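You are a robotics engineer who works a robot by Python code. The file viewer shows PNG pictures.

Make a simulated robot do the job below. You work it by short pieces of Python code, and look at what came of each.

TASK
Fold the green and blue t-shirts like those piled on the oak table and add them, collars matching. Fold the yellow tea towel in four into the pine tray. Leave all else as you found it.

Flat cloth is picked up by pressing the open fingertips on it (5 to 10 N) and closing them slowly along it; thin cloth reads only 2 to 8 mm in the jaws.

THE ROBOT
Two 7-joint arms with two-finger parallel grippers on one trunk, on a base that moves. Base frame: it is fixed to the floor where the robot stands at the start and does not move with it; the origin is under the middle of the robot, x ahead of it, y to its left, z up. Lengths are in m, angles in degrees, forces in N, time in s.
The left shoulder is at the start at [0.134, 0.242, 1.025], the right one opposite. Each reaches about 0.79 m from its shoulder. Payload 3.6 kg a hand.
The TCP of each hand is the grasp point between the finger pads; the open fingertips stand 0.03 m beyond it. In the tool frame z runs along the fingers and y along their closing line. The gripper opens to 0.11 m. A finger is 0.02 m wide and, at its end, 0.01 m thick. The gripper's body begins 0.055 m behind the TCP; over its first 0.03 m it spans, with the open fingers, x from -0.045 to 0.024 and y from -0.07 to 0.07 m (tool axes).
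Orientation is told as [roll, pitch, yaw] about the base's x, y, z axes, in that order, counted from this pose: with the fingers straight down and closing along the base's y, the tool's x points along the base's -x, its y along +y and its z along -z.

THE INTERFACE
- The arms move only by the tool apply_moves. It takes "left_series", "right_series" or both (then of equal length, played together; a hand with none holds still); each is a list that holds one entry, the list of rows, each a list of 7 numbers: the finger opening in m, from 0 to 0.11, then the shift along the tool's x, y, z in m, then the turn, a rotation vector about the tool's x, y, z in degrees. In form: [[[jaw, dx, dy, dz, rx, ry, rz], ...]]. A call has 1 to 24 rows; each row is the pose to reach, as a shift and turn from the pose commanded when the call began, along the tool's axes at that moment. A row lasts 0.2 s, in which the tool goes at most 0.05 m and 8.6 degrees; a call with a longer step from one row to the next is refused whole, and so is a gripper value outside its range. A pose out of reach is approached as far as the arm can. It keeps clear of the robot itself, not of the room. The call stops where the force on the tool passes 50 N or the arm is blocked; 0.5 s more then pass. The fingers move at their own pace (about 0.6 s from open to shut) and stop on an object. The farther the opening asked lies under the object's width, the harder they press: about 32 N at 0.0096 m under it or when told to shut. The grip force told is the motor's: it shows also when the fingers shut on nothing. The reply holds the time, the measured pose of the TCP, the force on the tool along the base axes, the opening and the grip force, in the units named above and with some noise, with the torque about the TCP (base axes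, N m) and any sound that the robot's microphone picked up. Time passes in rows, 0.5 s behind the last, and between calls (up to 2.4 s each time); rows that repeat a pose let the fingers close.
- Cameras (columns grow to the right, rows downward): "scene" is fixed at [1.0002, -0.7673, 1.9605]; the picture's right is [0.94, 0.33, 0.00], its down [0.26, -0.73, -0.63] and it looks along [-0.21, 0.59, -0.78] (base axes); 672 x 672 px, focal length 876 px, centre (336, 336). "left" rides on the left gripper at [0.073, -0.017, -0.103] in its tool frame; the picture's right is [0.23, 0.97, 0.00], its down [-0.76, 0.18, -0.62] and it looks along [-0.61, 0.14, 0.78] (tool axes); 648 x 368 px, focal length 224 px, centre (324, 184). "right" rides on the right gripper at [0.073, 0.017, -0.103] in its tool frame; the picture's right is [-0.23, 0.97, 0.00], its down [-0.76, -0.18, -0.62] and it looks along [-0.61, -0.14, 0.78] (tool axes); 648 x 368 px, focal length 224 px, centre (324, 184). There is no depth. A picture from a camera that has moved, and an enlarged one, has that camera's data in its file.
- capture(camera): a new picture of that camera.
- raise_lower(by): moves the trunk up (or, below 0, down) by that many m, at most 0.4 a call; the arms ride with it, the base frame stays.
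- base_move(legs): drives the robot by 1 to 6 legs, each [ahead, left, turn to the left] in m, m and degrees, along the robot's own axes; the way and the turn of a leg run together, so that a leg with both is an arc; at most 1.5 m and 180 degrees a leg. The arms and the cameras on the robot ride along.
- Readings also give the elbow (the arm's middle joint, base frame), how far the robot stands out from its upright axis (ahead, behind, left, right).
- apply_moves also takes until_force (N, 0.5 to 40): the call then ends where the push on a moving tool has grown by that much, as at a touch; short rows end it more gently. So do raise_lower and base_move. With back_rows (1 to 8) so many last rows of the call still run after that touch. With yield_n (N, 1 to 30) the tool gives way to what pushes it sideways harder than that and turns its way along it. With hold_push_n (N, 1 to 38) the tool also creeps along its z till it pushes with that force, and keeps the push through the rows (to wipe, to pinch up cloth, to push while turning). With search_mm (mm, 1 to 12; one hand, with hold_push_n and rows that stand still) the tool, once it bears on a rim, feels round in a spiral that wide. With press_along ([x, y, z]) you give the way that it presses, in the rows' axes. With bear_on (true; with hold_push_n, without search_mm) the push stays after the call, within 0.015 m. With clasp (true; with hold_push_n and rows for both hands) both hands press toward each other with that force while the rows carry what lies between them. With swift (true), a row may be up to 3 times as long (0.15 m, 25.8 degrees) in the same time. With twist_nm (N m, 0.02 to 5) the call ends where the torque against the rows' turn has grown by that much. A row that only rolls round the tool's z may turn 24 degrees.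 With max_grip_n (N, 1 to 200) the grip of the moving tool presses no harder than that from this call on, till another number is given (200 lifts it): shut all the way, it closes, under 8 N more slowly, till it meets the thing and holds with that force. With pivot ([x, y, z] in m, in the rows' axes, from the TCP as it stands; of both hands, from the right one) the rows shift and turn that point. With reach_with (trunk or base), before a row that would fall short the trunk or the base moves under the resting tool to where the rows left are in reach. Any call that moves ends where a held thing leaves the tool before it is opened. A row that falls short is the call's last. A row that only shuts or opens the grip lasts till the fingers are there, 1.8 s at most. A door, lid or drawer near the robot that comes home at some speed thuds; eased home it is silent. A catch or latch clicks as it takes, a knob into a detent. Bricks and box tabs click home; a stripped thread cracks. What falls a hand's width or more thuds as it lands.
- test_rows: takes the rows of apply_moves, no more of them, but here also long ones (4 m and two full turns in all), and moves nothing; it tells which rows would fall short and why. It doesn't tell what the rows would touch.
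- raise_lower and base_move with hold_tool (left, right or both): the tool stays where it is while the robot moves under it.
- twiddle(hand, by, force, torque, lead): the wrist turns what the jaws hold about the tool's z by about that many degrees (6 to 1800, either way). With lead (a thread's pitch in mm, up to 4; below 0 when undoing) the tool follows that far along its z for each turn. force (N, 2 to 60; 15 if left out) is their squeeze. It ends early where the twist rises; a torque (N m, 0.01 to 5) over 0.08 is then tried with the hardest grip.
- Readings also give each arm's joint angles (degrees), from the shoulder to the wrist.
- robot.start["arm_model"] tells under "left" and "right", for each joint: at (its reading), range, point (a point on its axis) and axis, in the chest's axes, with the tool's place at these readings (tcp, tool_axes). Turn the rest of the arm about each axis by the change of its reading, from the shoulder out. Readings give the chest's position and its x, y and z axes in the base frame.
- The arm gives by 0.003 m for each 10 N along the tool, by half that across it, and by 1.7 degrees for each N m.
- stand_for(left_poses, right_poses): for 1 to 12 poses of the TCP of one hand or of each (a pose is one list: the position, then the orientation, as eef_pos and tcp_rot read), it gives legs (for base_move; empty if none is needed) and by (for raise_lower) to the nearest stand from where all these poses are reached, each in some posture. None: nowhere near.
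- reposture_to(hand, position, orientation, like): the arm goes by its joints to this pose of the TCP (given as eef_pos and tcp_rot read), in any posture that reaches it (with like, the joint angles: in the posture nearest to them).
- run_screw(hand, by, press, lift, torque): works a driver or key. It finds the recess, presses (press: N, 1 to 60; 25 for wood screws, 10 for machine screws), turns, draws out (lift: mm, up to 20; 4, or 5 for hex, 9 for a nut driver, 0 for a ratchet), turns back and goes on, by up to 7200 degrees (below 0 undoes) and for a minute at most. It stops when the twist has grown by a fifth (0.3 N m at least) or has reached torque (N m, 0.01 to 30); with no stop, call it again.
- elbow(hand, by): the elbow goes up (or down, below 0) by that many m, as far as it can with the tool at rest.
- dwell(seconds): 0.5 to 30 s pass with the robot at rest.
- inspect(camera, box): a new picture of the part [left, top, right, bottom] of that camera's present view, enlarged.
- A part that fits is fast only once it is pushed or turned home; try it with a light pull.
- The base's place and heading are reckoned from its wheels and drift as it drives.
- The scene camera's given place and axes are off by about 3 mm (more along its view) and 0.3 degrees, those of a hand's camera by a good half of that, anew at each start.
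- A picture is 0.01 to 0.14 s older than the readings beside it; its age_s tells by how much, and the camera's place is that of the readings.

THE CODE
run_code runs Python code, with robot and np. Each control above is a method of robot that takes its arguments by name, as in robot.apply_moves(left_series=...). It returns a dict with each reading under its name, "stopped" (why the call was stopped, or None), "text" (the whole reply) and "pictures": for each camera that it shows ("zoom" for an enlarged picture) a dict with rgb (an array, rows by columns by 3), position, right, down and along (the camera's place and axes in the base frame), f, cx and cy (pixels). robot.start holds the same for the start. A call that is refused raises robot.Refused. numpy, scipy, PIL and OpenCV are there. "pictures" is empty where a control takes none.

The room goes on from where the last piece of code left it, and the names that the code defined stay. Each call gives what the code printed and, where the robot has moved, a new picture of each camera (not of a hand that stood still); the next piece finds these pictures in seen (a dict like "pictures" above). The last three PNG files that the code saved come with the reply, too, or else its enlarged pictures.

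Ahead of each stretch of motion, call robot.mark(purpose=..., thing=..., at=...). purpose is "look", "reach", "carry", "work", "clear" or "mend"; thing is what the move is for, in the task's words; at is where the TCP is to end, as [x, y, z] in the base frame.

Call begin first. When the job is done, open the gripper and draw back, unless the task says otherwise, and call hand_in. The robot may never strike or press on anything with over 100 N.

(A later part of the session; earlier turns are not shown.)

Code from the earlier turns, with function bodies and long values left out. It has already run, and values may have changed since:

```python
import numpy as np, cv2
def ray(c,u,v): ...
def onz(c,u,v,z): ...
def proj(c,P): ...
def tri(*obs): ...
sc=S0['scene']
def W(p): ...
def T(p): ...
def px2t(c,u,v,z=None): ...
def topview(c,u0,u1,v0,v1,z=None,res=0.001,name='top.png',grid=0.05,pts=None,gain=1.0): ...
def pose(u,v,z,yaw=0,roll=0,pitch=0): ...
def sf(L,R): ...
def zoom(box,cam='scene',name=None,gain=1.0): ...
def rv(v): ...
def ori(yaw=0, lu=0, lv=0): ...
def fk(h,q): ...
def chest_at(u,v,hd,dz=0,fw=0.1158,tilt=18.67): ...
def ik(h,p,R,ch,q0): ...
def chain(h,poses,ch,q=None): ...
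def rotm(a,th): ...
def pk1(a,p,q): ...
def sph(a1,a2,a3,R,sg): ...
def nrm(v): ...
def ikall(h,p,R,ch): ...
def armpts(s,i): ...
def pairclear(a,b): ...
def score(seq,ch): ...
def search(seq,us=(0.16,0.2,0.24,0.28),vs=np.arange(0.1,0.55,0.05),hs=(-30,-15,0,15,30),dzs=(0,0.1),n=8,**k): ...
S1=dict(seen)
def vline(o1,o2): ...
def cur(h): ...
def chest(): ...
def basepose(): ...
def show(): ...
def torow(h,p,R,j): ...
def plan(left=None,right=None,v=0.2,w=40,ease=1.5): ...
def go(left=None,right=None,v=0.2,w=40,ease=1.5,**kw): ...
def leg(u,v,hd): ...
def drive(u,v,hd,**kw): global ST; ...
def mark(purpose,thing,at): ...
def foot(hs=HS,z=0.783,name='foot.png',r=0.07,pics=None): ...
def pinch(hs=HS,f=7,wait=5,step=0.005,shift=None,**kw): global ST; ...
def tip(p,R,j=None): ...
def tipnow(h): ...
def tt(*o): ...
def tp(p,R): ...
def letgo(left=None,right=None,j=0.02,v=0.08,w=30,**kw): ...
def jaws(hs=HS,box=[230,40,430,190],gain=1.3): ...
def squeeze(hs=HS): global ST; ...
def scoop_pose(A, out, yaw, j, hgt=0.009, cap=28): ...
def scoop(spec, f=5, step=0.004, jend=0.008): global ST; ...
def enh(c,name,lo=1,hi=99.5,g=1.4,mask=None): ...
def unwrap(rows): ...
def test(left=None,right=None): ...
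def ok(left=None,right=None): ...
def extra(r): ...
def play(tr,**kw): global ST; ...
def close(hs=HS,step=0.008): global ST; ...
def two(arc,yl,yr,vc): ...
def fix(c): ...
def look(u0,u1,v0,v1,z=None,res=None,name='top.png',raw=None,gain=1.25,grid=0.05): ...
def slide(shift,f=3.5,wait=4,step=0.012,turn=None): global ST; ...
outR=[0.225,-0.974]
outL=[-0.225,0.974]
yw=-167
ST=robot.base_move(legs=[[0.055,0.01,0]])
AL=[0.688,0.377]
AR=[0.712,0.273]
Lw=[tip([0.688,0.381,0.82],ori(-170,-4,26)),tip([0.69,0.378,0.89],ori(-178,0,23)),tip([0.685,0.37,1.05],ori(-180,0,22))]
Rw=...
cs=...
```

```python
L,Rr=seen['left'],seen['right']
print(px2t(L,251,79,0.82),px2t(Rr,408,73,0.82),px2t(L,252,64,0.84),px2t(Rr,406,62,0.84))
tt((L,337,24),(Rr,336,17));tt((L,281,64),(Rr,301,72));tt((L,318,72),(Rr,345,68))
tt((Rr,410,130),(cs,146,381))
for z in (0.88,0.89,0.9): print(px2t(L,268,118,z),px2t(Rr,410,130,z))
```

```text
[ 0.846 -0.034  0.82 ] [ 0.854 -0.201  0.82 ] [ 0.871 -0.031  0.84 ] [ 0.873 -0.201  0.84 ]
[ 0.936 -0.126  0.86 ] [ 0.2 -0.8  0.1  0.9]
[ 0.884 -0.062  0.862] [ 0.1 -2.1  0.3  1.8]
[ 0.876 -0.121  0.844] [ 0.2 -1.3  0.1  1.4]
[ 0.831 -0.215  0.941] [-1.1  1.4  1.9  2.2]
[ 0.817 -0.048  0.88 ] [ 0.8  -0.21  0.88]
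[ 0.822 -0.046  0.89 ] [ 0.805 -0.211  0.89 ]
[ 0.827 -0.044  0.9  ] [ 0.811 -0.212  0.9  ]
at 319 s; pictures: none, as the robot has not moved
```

```python
arc=[(0.895,1.012,-4,-0.105),(0.905,0.998,-5,-0.105),(0.948,0.976,-8,-0.109),(0.997,0.928,-10,-0.114),(1.025,0.868,-10,-0.117)]
Lw=[tip([u,c+0.064,z],ori(-180,lu,22)) for u,z,lu,c in arc]
Rw=[tip([u,c-0.064,z],ori(-180,lu,-22)) for u,z,lu,c in arc]
if ok(Lw,Rw):
    mark('carry','blue t-shirt',Rw[-1][0]);go(Lw,Rw,v=0.08);show()
    cs=look(0.78,1.15,-0.3,0.07,z=0.86,raw='a.png',name=None)
```

```text
TEST every row is in reach
left [ 1.02  -0.042  0.895] yaw 178 lean -10 22 jaw 0.0079 gf 3.8 F [-0.3 -0.2 -0.1] q [  86.   10.  -62.   47.  102.  -91. -122.] el [0.729 0.159 1.051]
right [ 1.02  -0.192  0.896] yaw -178 lean -10 -22 jaw 0.0072 gf 23.3 F [0.1 0.1 0.5] q [ 99.  14. -96.  49. -94.  74.  10.] el [ 0.735 -0.401  1.104]
t 322.7 base [ 0.332 -0.111  0.2  ] chest [ 0.407 -0.112  1.128] hd 0.1 stopped: None
at 323 s; pictures: scene, right, left, a.png
```

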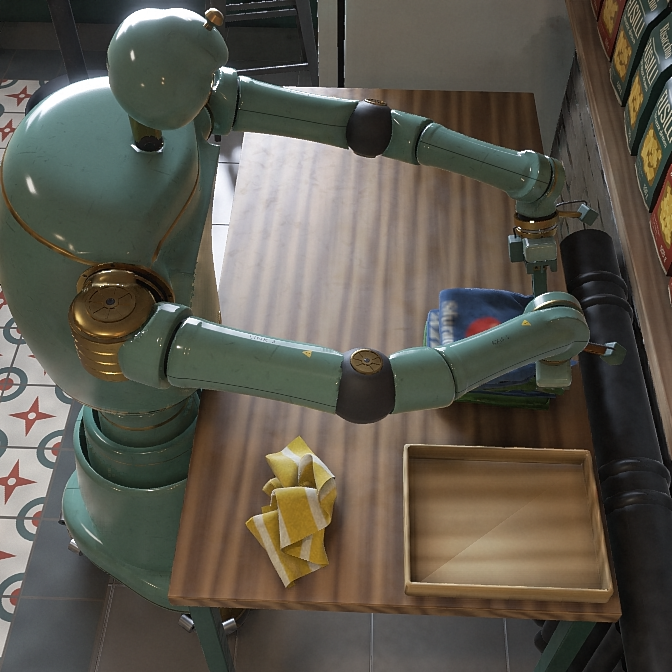

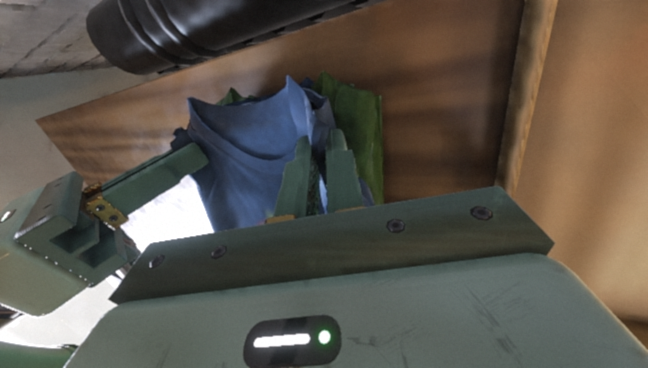

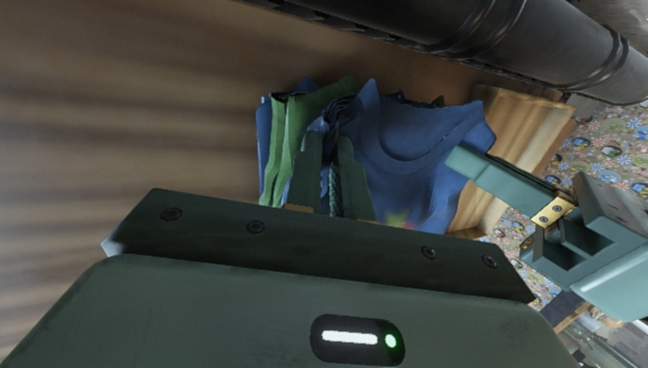

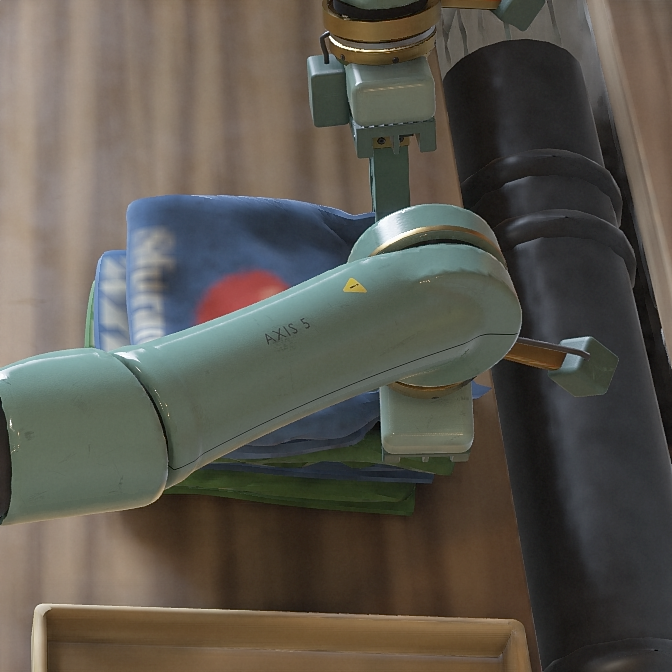

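```python
vc=-0.117
arc=[(1.025,0.074,0.87,-10,10),(1.025,0.114,0.868,-10,4),(1.0,0.15,0.915,-6,4)]
Lw=[tip([u,vc+d,z],ori(-180,lu,lv)) for u,d,z,lu,lv in arc]+[tip([0.80,0.08,0.97],ori(-150))]
Rw=[tip([u,vc-d,z],ori(-180,lu,-lv)) for u,d,z,lu,lv in arc]+[tip([0.72,-0.42,0.95],ori(-160))]
if ok(Lw,Rw):
    mark('clear','blue t-shirt',Rw[-1][0]);letgo(Lw,Rw,j=0.026,v=0.11,w=35);show()
    cs=look(0.78,1.15,-0.3,0.07,z=0.87,raw='a.png');cl=zoom([400,0,648,200],'left',name='b.png',gain=1.1)
```

```text
TEST every row is in reach
left [0.8  0.08 1.  ] yaw -150 lean -0 0 jaw 0.0259 gf 0.0 F [-0.   0.3  0.1] q [ 108.   46.  -84.  112.  138. -120.  -42.] el [0.662 0.333 1.151]
right [ 0.72  -0.419  0.98 ] yaw -160 lean -0 0 jaw 0.0262 gf 0.1 F [0.1 0.1 0.3] q [ 136.   72. -118.  131. -113.  105.    3.] el [ 0.534 -0.642  1.18 ]
t 331.2 base [ 0.332 -0.111  0.2  ] chest [ 0.407 -0.112  1.129] hd 0.1 stopped: None
at 331 s; pictures: scene, right, left, a.png, top.png, b.png
```

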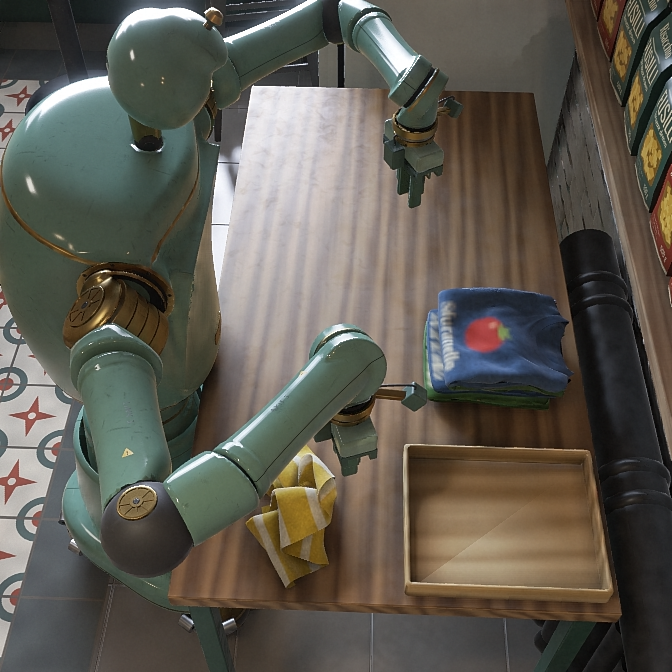

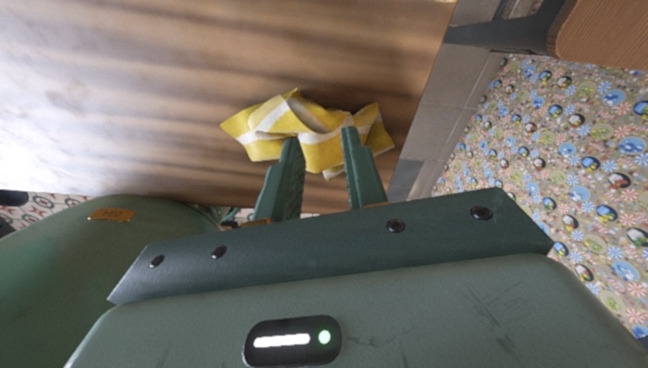

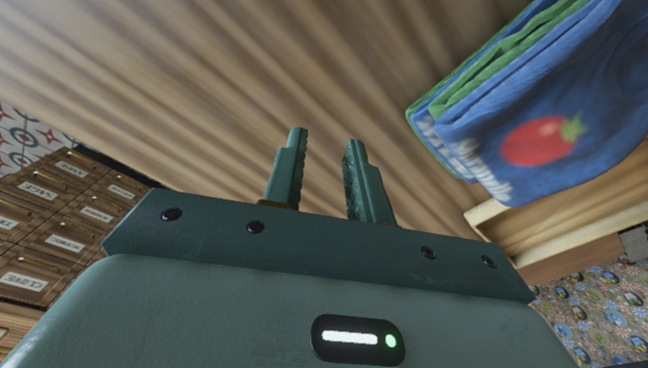

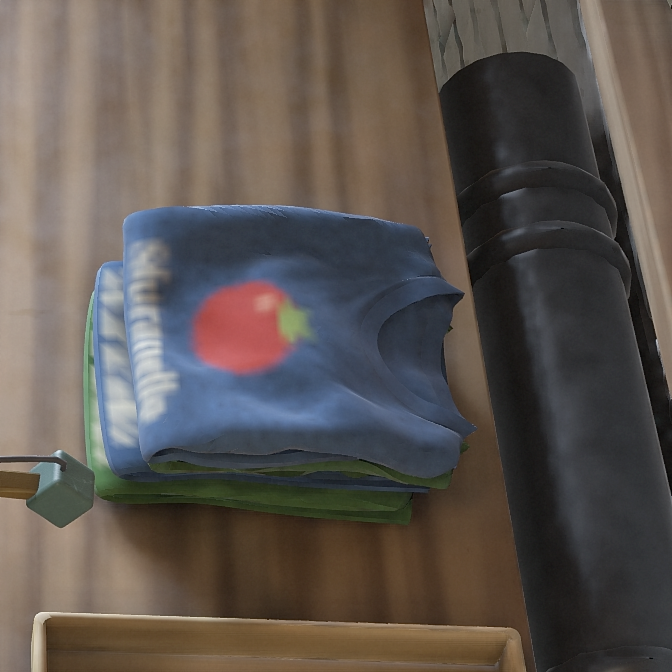

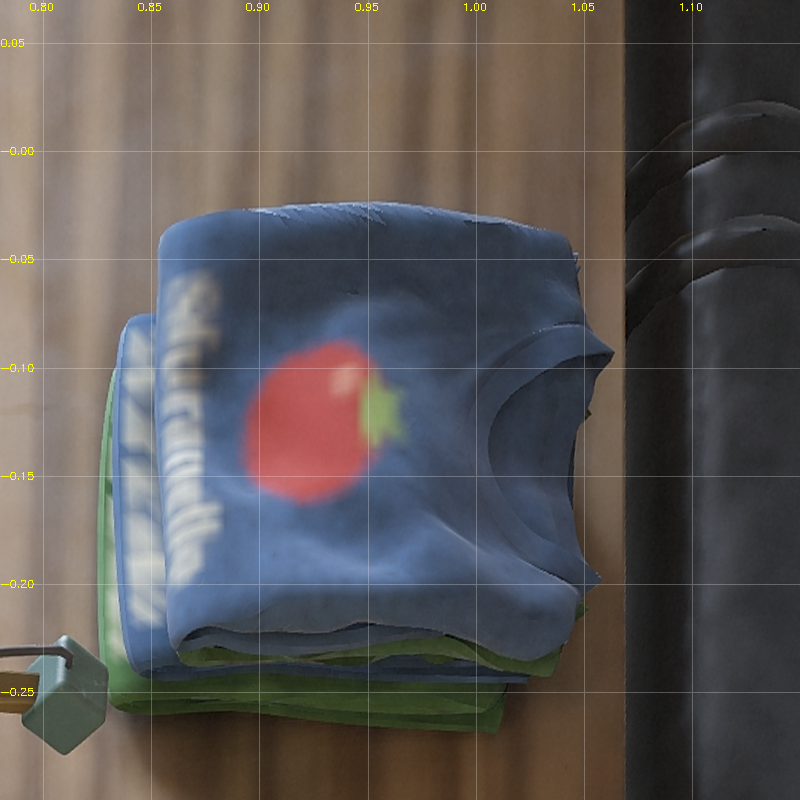

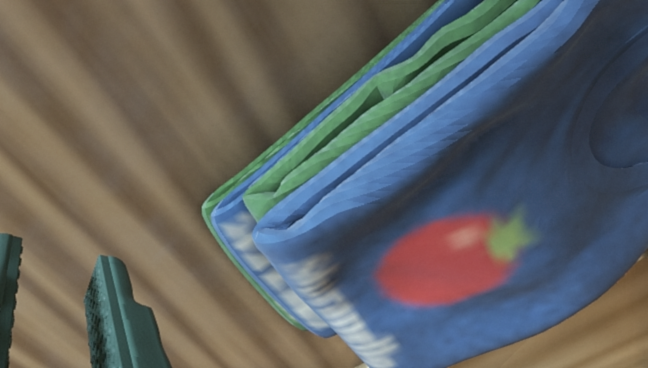

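```python
S4=dict(seen);OFF=np.array([-0.008,0.0,0])
cr=zoom([205,75,415,195],'right',name='a.png',gain=1.1)
cs=fix(zoom([240,485,350,595],name='b.png',gain=1.2))
topview(fix(S1['scene']),0.5,0.8,-0.56,-0.24,z=0.785,res=0.0004,name='c.png');
```

```text
at 331 s; pictures: a.png, b.png, c.png
```

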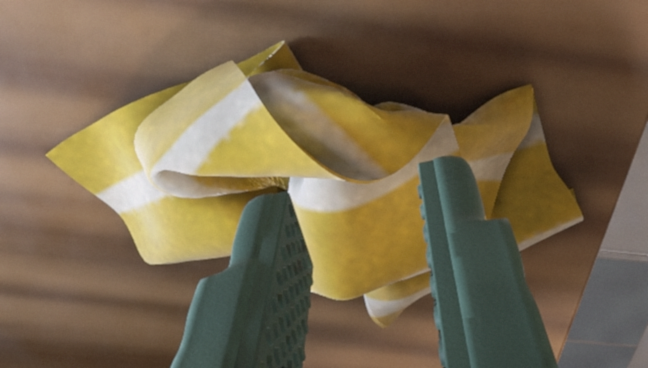

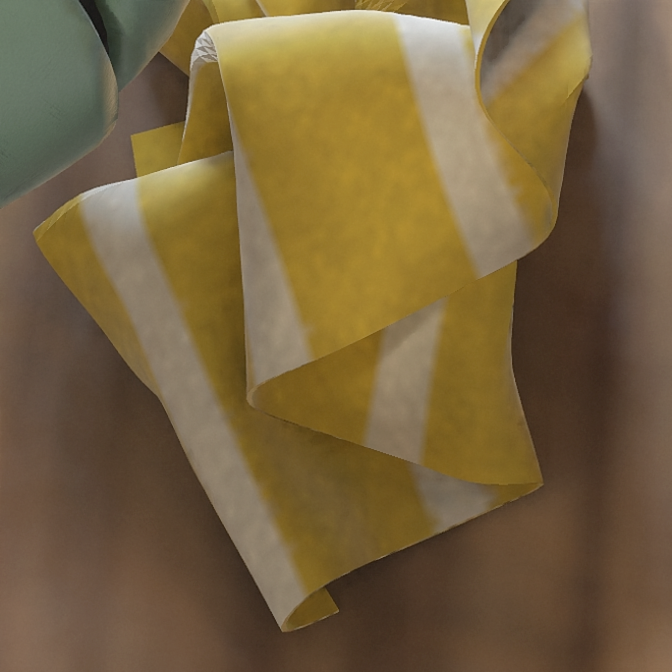

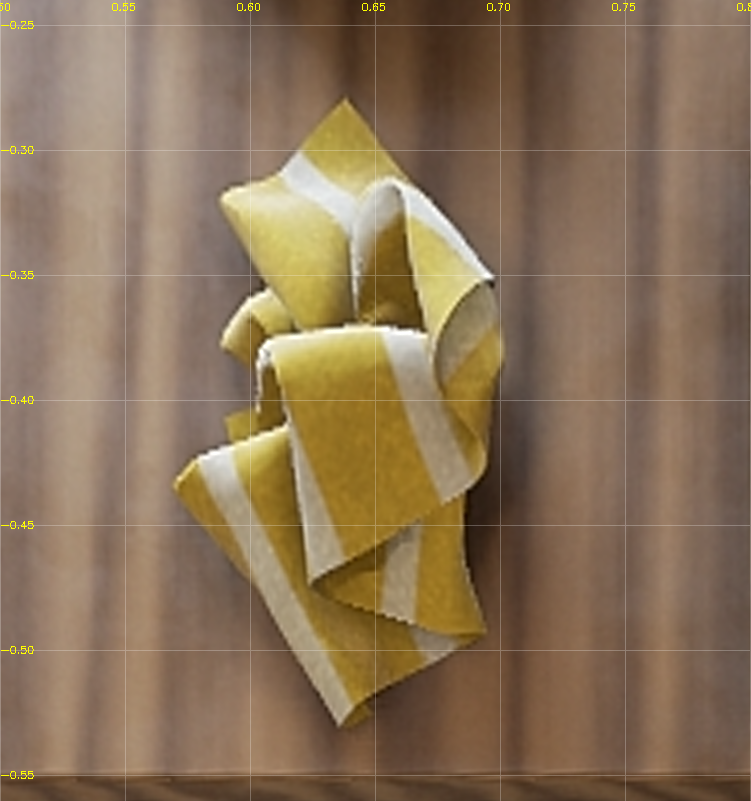

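```python
def z5(x,y): return (fix(S1['scene']),220+x/3.953,425+y/3.953)
tt((cr,233,61),z5(455,208));tt((cr,47,154),z5(313,43));tt((cr,583,219),z5(263,645));tt((cr,532,85),z5(430,550));tt((cr,140,135),z5(357,113));tt((cr,350,178),z5(388,290));
for z in (0.75,0.0): print(px2t(sc,189,607,z),px2t(sc,218,608,z))
r=robot.stand_for(left_poses=[pose(0.69,-0.38,0.87,yaw=-90)],right_poses=[pose(0.64,-0.52,0.812,yaw=-90)]);print(r['text'])
r=robot.stand_for(left_poses=[pose(0.95,-0.35,0.83,yaw=-90,pitch=-15)],right_poses=[pose(0.95,-0.48,0.83,yaw=-90,pitch=-15)]);print(r['text'])
topview(S4['right'],0.0,1.2,-1.5,-0.3,z=0,res=0.002,grid=0.1,name='a.png');
```

```text
[ 0.701 -0.366  0.803] [-6.1  8.5  2.1  1.8]
[ 0.637 -0.271  0.768] [-4.2  2.2  0.5  1.3]
[ 0.64  -0.534  0.786] [-5.   6.7  2.4  1.6]
[ 0.698 -0.493  0.781] [-5.6  9.8  2.9  1.4]
[ 0.661 -0.322  0.793] [-9.6  8.1  1.9  3.1]
[ 0.676 -0.418  0.838] [-1.   1.3  0.3  0.3]
[ 0.506 -0.55   0.75 ] [ 0.547 -0.55   0.75 ]
[ 0.364 -0.255  0.   ] [ 0.431 -0.255  0.   ]
legs: [[0.0, -0.15, 0.0]]
by: 0.0
legs: None
by: None
at 331 s; pictures: scene, a.png
```

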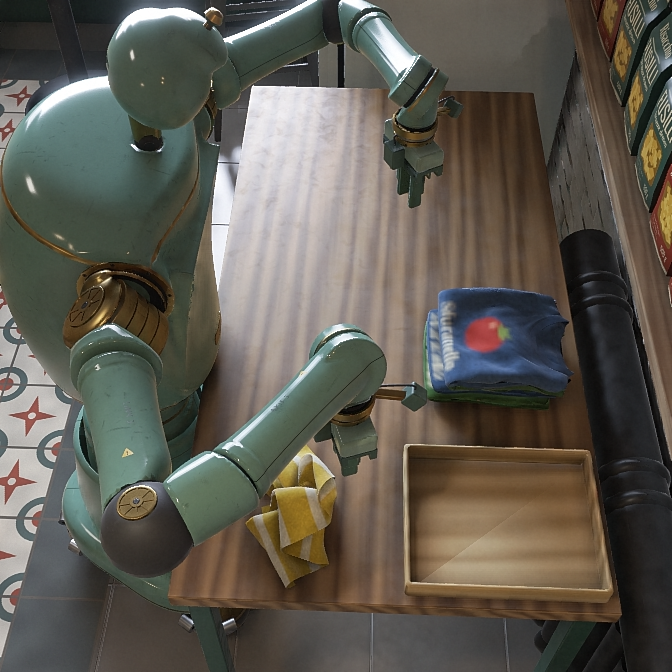

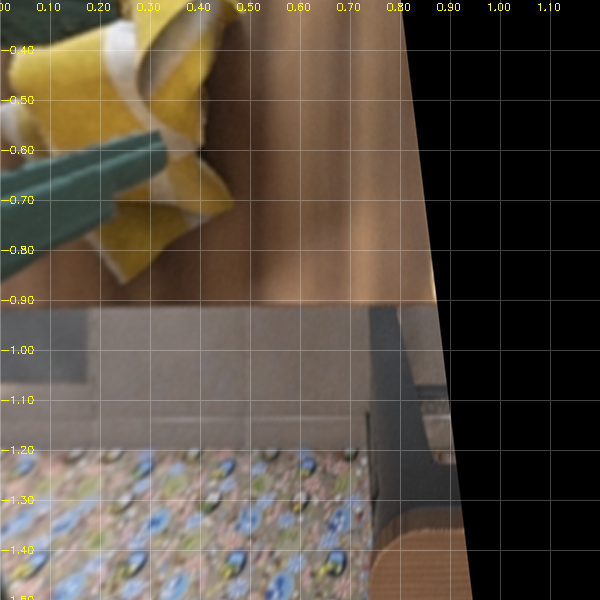

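```python
mark('reach','yellow tea towel',[0.64,-0.52,0.87])
drive(0.21,-0.36,0);show()
Lw=[tip([0.70,-0.345,0.875],ori(-150,5,15),0.03)]
Rw=[tip([0.642,-0.53,0.845],ori(-230,0,-12),0.035)]
if not ST['stopped'] and ok(Lw,Rw):
    go(Lw,Rw,v=0.15);show()
    cl=zoom([190,20,450,200],'left',name='a.png');cr2=zoom([190,20,450,200],'right',name='b.png');foot(['right'],z=0.787)
```

```text
left [ 0.68  -0.168  1.   ] yaw -150 lean 0 0 jaw 0.0259 gf 0.1 F [ 0.   0.1 -0.1] q [ 108.   46.  -85.  112.  138. -120.  -42.] el [0.543 0.085 1.151]
right [ 0.598 -0.667  0.98 ] yaw -160 lean -0 0 jaw 0.0262 gf 0.1 F [-0.  -0.1  0.2] q [ 136.   72. -118.  131. -113.  105.    3.] el [ 0.411 -0.89   1.18 ]
t 333.6 base [ 0.207 -0.361 -0.2  ] chest [ 0.286 -0.358  1.129] hd -0.2 stopped: None
TEST every row is in reach
left [ 0.702 -0.338  0.904] yaw -149 lean 5 15 jaw 0.029 gf 0.1 F [-0.2  0.2 -0.1] q [  89.   22.  -80.   95.  119. -101.  -48.] el [ 0.599 -0.026  1.062]
right [ 0.641 -0.536  0.874] yaw 129 lean -0 -12 jaw 0.0353 gf 0.0 F [-0.2 -0.2  0.4] q [ 106.   52. -107.  122. -113.   77.   97.] el [ 0.518 -0.83   1.129]
t 336.2 base [ 0.207 -0.361 -0.2  ] chest [ 0.286 -0.359  1.128] hd -0.2 stopped: None
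at 336 s; pictures: scene, right, left, a.png, b.png, foot.png
```

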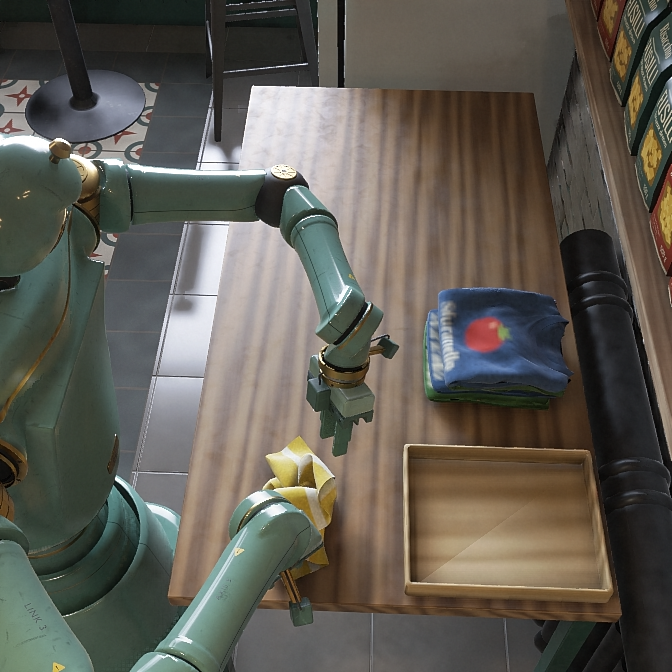

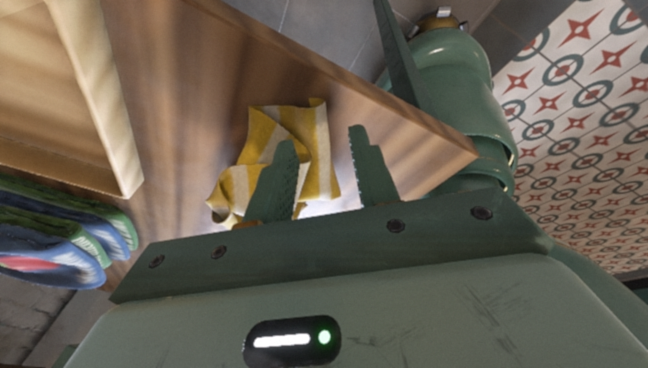

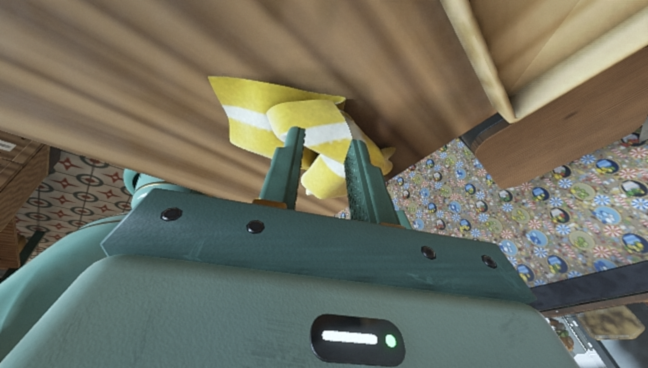

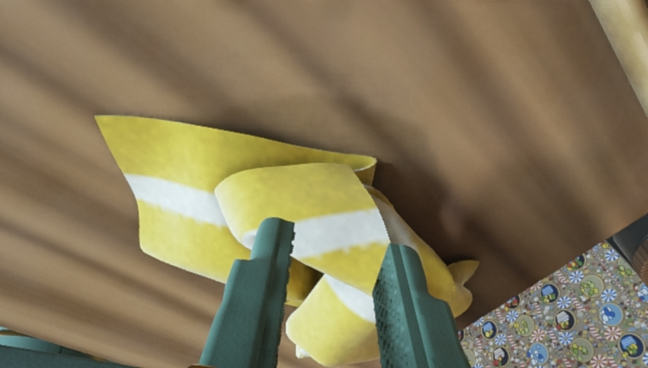

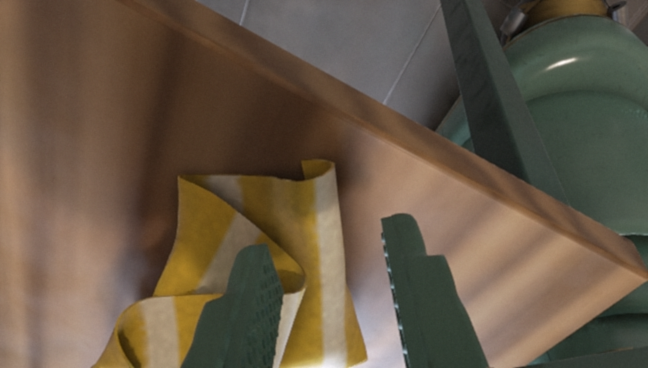

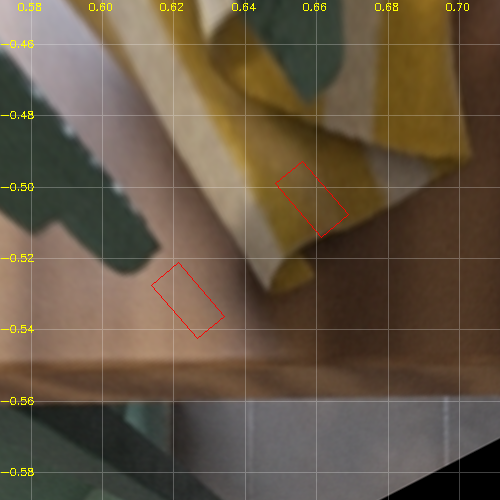

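```python
OFF=np.array([0.0,0.0,0])
cr3=zoom([180,150,280,240],'right',name='a.png',gain=1.2)
cs=zoom([290,440,350,500],name='b.png',gain=1.2)
tt((cl,349,165),(seen['right'],206,202));tt((cl,349,165),z5(455,208));tt((cl,95,116),z5(313,43));tt((cl,376,158),z5(461,280));tt((cl,220,188),z5(355,113));tt((cl,385,222),z5(415,228))
print(px2t(cl,95,116,0.782),px2t(*z5(313,43),0.782))
```

```text
[ 0.713 -0.358  0.818] [11.7 -8.8  4.3  2.8]
[ 0.705 -0.364  0.806] [ 2.6 -1.9 -0.8 -0.3]
[ 0.644 -0.277  0.782] [ 4.1 -1.7 -0.8 -0.8]
[ 0.708 -0.383  0.785] [ 1.5 -1.1 -0.5 -0.2]
[ 0.664 -0.326  0.811] [ 4.5 -2.6 -1.2 -0.8]
[ 0.696 -0.386  0.825] [-7.7  5.5  2.7  1. ]
[ 0.642 -0.276  0.782] [ 0.646 -0.278  0.782]
at 336 s; pictures: a.png, b.png
```

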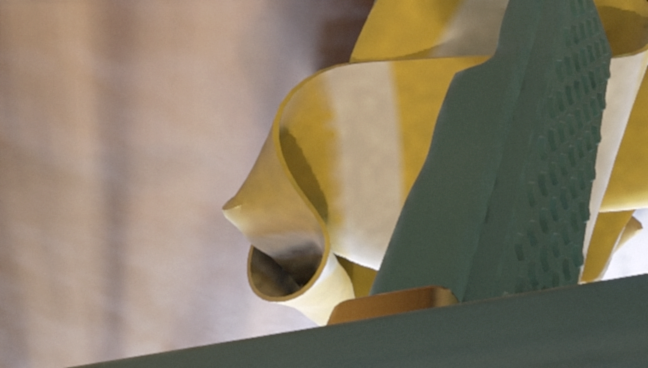

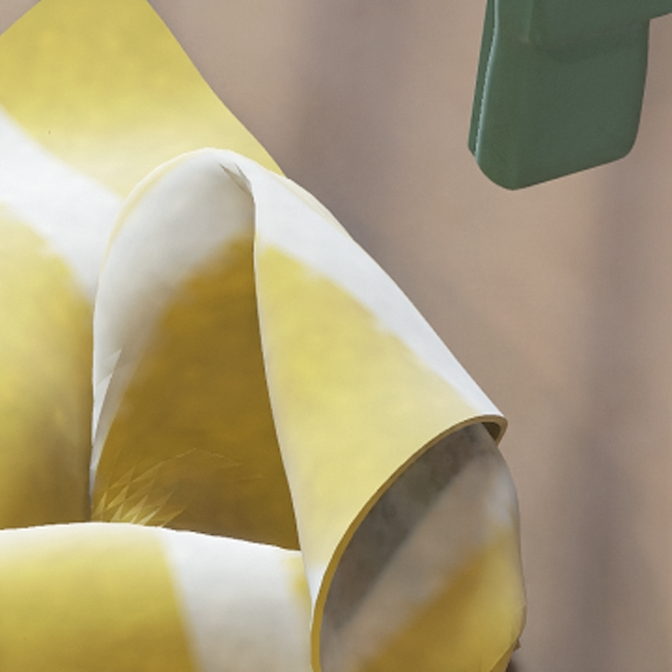

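```python
outR=[-0.866,-0.5];AR=[0.655,-0.506]
Lw=[tip([0.695,-0.366,0.865],ori(-200,3,8),0.036),tip([0.692,-0.371,0.845],ori(-229,3,5),0.036)]
Rw=[tip([0.642,-0.522,0.83],ori(-236,-2,-6),0.03),scoop_pose(AR+[0.805],outR,-240,0.03,0.002,10)]
if ok(Lw,Rw):
    go(Lw,Rw,v=0.1,w=42);show()
    foot(['left'],z=0.82,name='a.png',r=0.06);foot(['right'],z=0.786,r=0.06);zoom([285,420,375,510],name='b.png')
```

```text
TEST every row is in reach
left [ 0.694 -0.368  0.874] yaw 131 lean 3 5 jaw 0.035 gf 0.1 F [ 0.   0.1 -0.3] q [  82.   12.  -76.   90.  114. -117. -114.] el [ 0.601 -0.081  1.026]
right [ 0.641 -0.515  0.834] yaw 120 lean -2 -2 jaw 0.0293 gf 0.1 F [ 0.  -0.2  0.3] q [ 103.   41. -111.  120. -126.   83.  117.] el [ 0.558 -0.784  1.117]
t 338.8 base [ 0.207 -0.361 -0.2  ] chest [ 0.286 -0.359  1.128] hd -0.2 stopped: None
at 339 s; pictures: scene, right, left, a.png, foot.png, b.png
```

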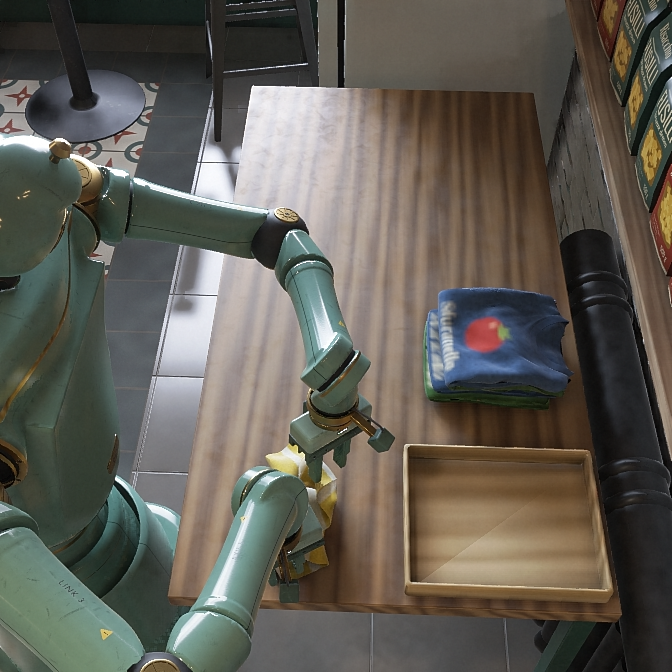

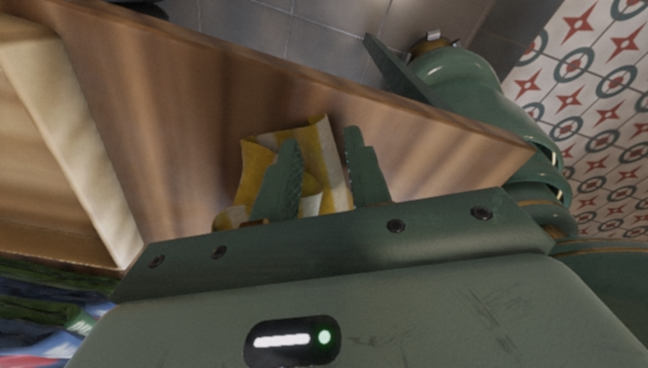

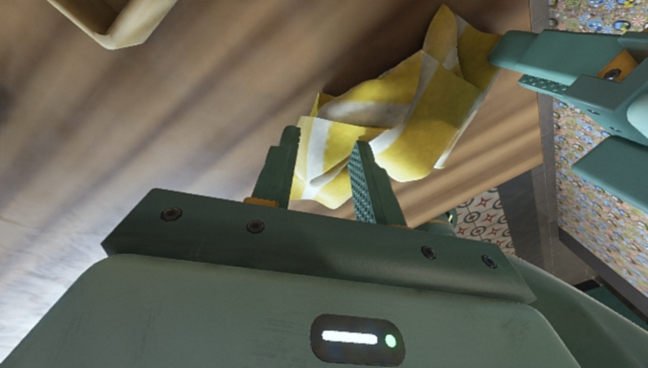

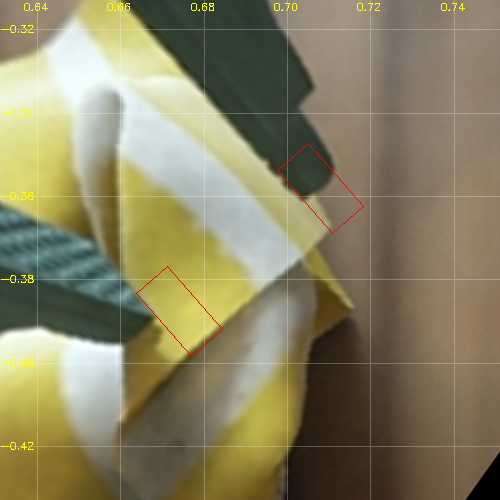

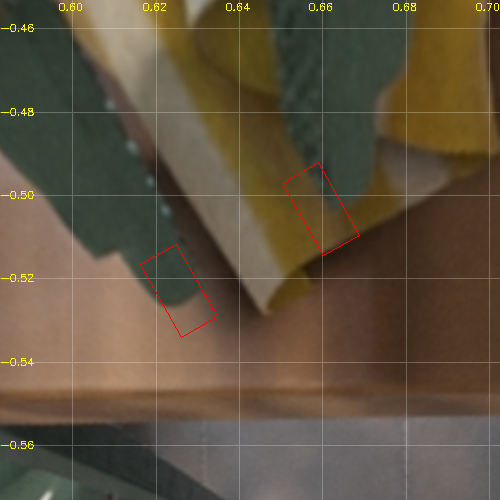

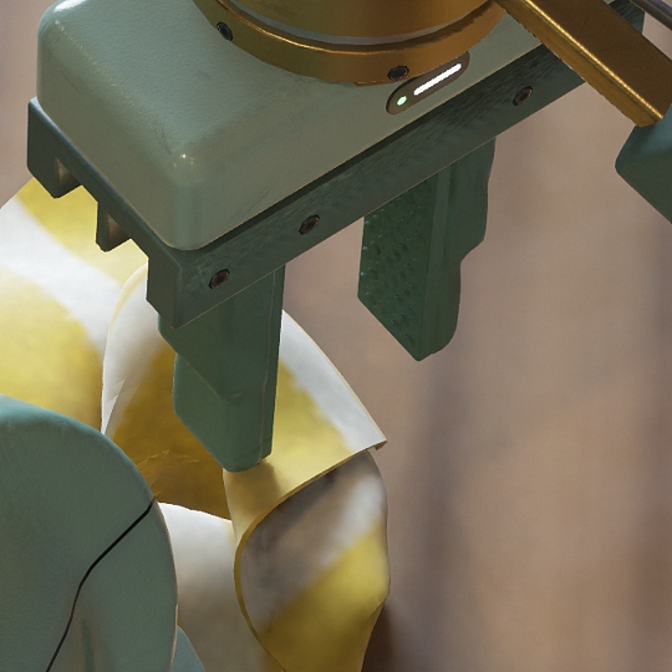

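```python
cl2=zoom([280,85,400,165],'left',name='a.png')
Lc=robot.capture(camera='left')['pictures']['left']
tt((cl,349,165),(Lc,301,116));tt((cl,375,208),(Lc,314,118));tt((cl,388,240),(Lc,331,121));
```

```text
[ 0.705 -0.364  0.805] [ 2.1 -2.5  1.   1.5]
[ 0.705 -0.375  0.827] [ 2.  -2.4  1.   1.6]
[ 0.701 -0.384  0.838] [ 1.1 -1.3  0.6  0.9]
at 339 s; pictures: a.png
```

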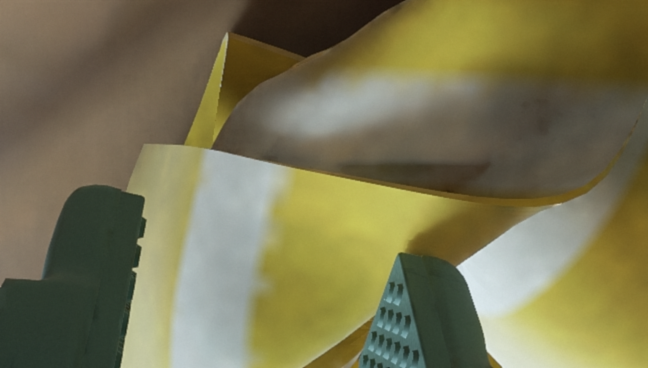

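```python
AR=[0.657,-0.506]
go([tip([0.693,-0.375,0.817],ori(-229,3,5),0.036)],[scoop_pose(AR+[0.786],outR,-240,0.028,0.002,10)],v=0.06)
close(['left']);scoop({'right':(outR,-240,0.002,10)});jaws(gain=1.1)
```

```text
left [ 0.695 -0.373  0.847] yaw 131 lean 3 5 jaw 0.0058 gf 4.7 F [-0.1  0.   0.1] q [  79.   10.  -77.   87.  110. -115. -117.] el [ 0.597 -0.09   1.011]
right [ 0.643 -0.514  0.816] yaw 120 lean -3 -2 jaw 0.0293 gf 0.1 F [0.  0.1 0.1] q [ 100.   40. -111.  118. -128.   81.  118.] el [ 0.559 -0.781  1.105]
t 351.3 base [ 0.207 -0.361 -0.2  ] chest [ 0.286 -0.359  1.128] hd -0.2 stopped: None
left [ 0.694 -0.373  0.848] yaw 131 lean 3 5 jaw 0.0058 gf 4.9 F [0.  0.1 0. ] q [  79.   10.  -77.   87.  110. -115. -117.] el [ 0.597 -0.09   1.011]
right [ 0.651 -0.51   0.812] yaw 120 lean -6 -3 jaw 0.0029 gf 8.4 F [ 0.4 -0.3  1.9] q [  99.   40. -111.  119. -132.   79.  120.] el [ 0.558 -0.783  1.1  ]
t 353.5 base [ 0.207 -0.361 -0.2  ] chest [ 0.286 -0.359  1.128] hd -0.2 stopped: None
at 354 s; pictures: scene, right, left, jaws.png
```

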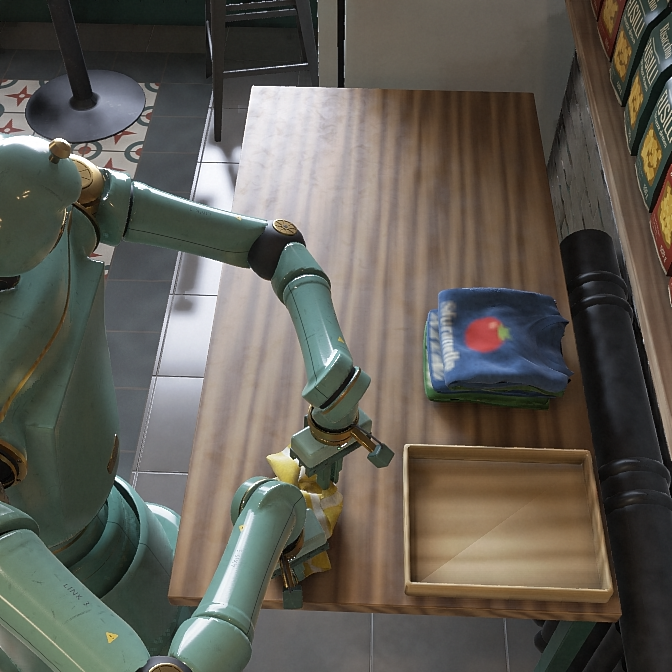

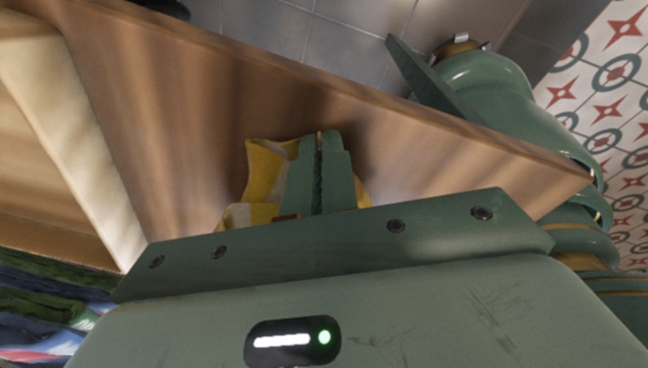

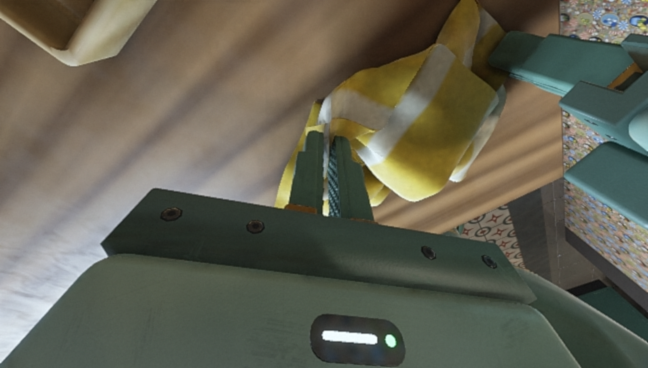

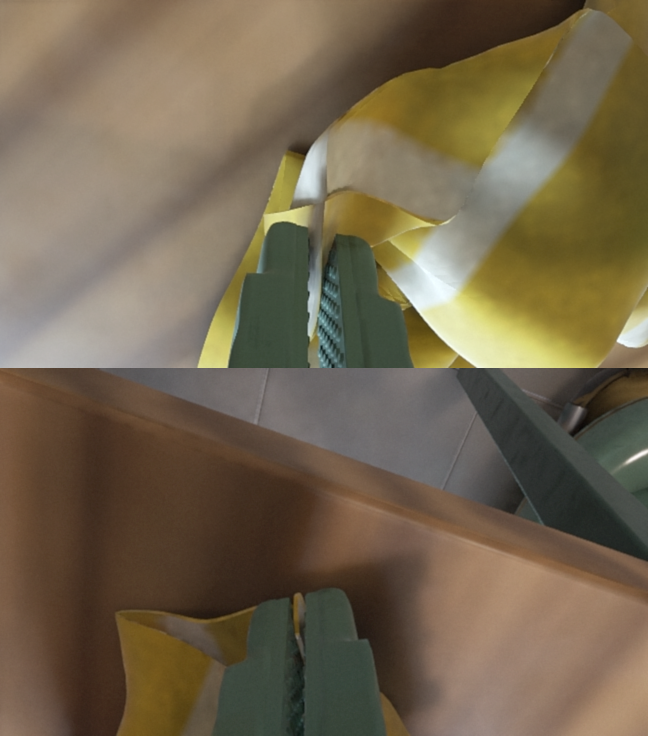

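```python
Lw=[tip([0.69,-0.35,0.90],ori(-215,0,8)),tip([0.68,-0.29,1.05],ori(-190,-15,10)),tip([0.70,-0.245,1.25],ori(-180,-35,8))]
Rw=[tip([0.655,-0.512,0.87],ori(-225,-5,-8)),tip([0.67,-0.505,1.04],ori(-195,-15,-10)),tip([0.70,-0.475,1.25],ori(-180,-35,-8))]
if ok(Lw,Rw):
    mark('work','yellow tea towel',Rw[-1][0]);go(Lw,Rw,v=0.14);show()
    zoom([200,250,500,550],name='a.png',gain=1.2)
```

```text
TEST every row is in reach
left [ 0.681 -0.24   1.274] yaw 178 lean -35 7 jaw 0.0055 gf 3.8 F [-0.1 -0.1  0.1] q [ 136.   34.  -71.  104.  140. -126.  -62.] el [0.526 0.033 1.287]
right [ 0.682 -0.48   1.274] yaw -178 lean -35 -7 jaw 0.0029 gf 8.7 F [0.2 0.2 0. ] q [ 154.   36.  -94.  104. -105.  103.   38.] el [ 0.472 -0.76   1.335]
t 357.7 base [ 0.207 -0.361 -0.2  ] chest [ 0.286 -0.358  1.128] hd -0.2 stopped: None
at 358 s; pictures: scene, right, left, a.png
```

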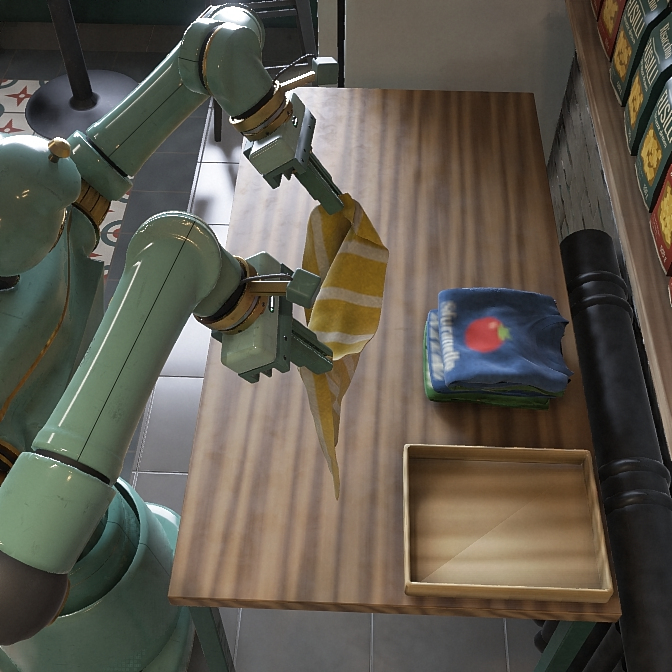

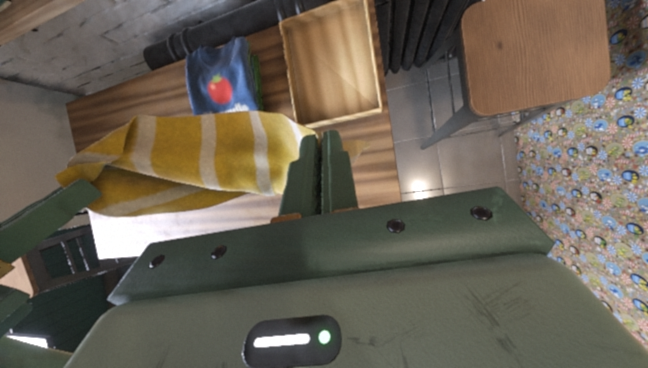

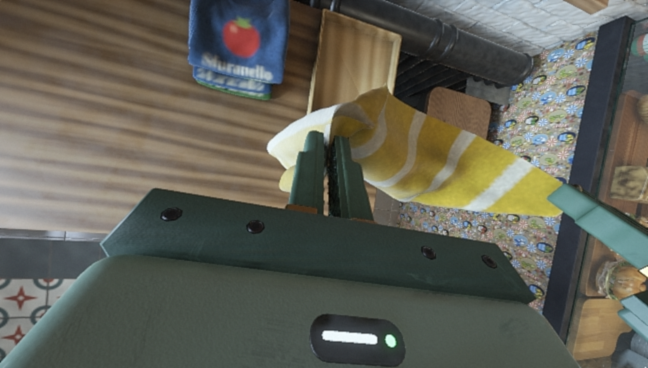

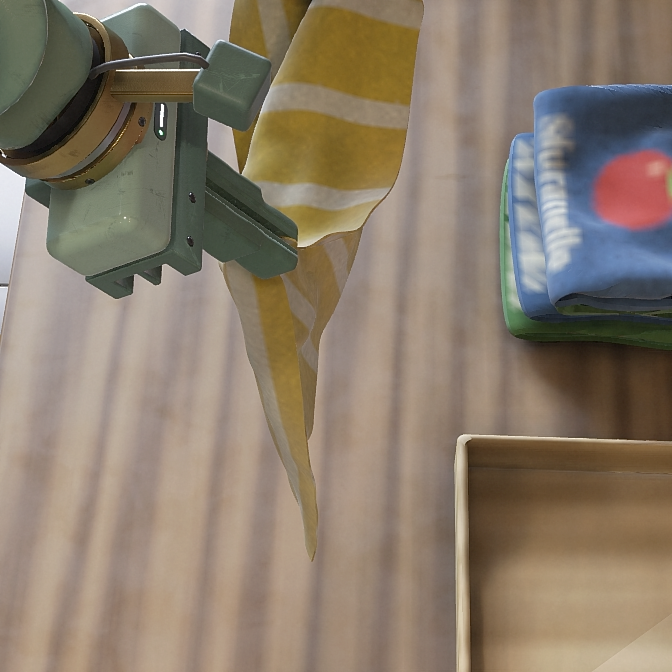

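```python
Lw=[tip([0.70,-0.222,1.26],ori(-180,-35,10))];Rw=[tip([0.70,-0.497,1.26],ori(-180,-35,-10))]
mark('carry','yellow tea towel',[0.45,0.12,1.28])
go(Lw,Rw,v=0.06);show()
if drive(-0.04,0.26,0):
    show();zoom([100,0,400,300],name='a.png',gain=1.2)
```

```text
left [ 0.683 -0.217  1.283] yaw 177 lean -34 9 jaw 0.0055 gf 4.4 F [-0.4 -0.3 -0.1] q [ 135.   38.  -69.  103.  142. -126.  -65.] el [0.52  0.051 1.279]
right [ 0.683 -0.502  1.284] yaw -177 lean -35 -9 jaw 0.0029 gf 8.7 F [0.4 0.3 0.2] q [ 154.   40.  -94.  103. -104.  103.   34.] el [ 0.464 -0.777  1.328]
t 359.2 base [ 0.207 -0.361 -0.2  ] chest [ 0.286 -0.358  1.129] hd -0.2 stopped: None
left [0.443 0.401 1.284] yaw 177 lean -35 9 jaw 0.0055 gf 3.9 F [-0.2 -0.3 -0.2] q [ 136.   37.  -69.  103.  142. -126.  -65.] el [0.28  0.668 1.28 ]
right [0.444 0.116 1.284] yaw -177 lean -35 -9 jaw 0.0029 gf 8.6 F [-0.   0.3  0.2] q [ 154.   40.  -94.  103. -104.  103.   34.] el [ 0.226 -0.158  1.328]
t 364.0 base [-0.028  0.257  0.1  ] chest [0.046 0.259 1.128] hd -0.0 stopped: None
at 364 s; pictures: scene, right, left, a.png
```

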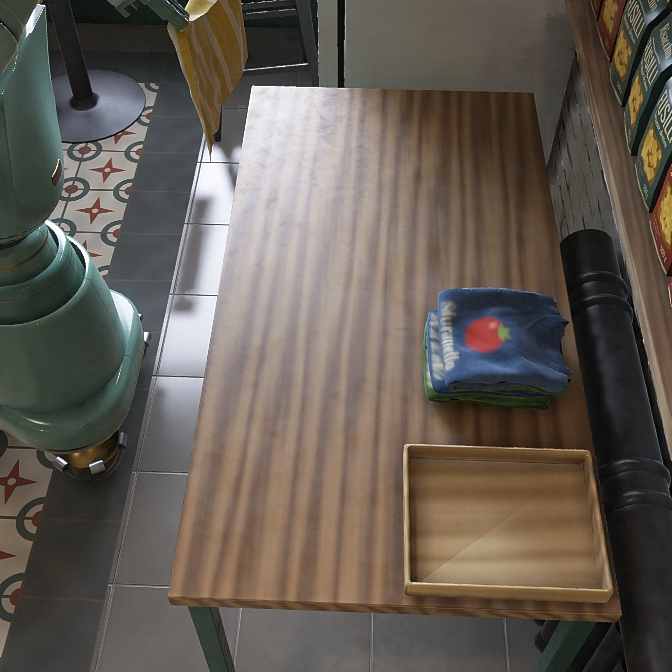

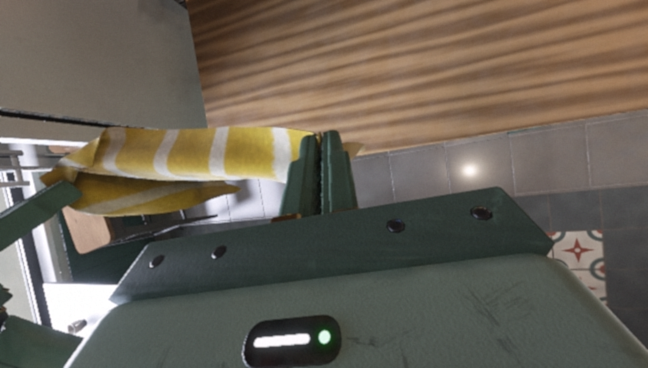

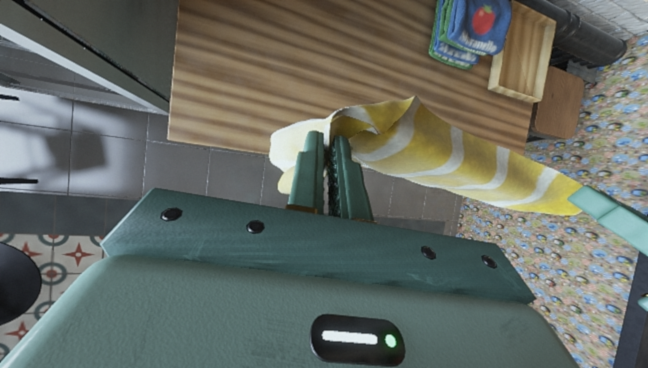

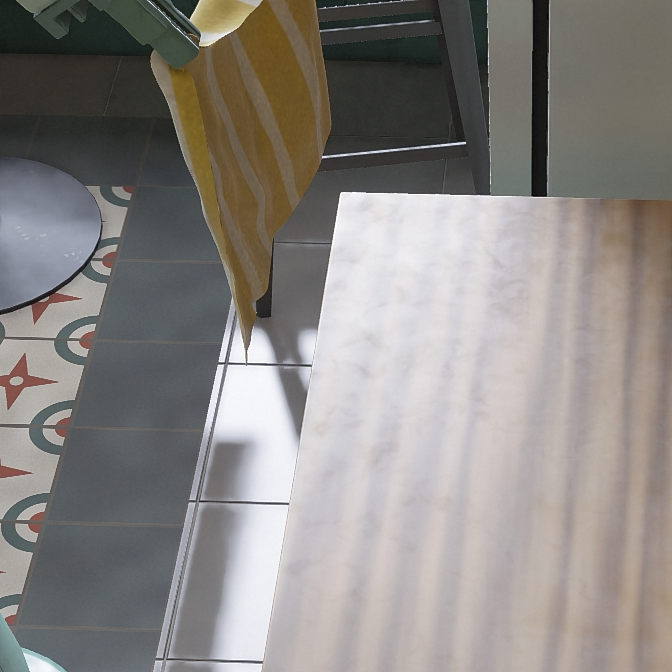

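```python
cl=zoom([250,70,480,210],'left',name='a.png',gain=0.8);cr=zoom([20,100,300,240],'right',name='b.png',gain=1.2)
print(ST['left_contact_force'],ST['right_contact_force'],ST['left_moment'],ST['right_moment'])
```

```text
[-0.1, -0.3, -0.2] [-0.1, 0.3, 0.2] [0.01, -0.03, -0.03] [-0.03, 0.02, -0.03]
at 366 s; pictures: a.png, b.png
```

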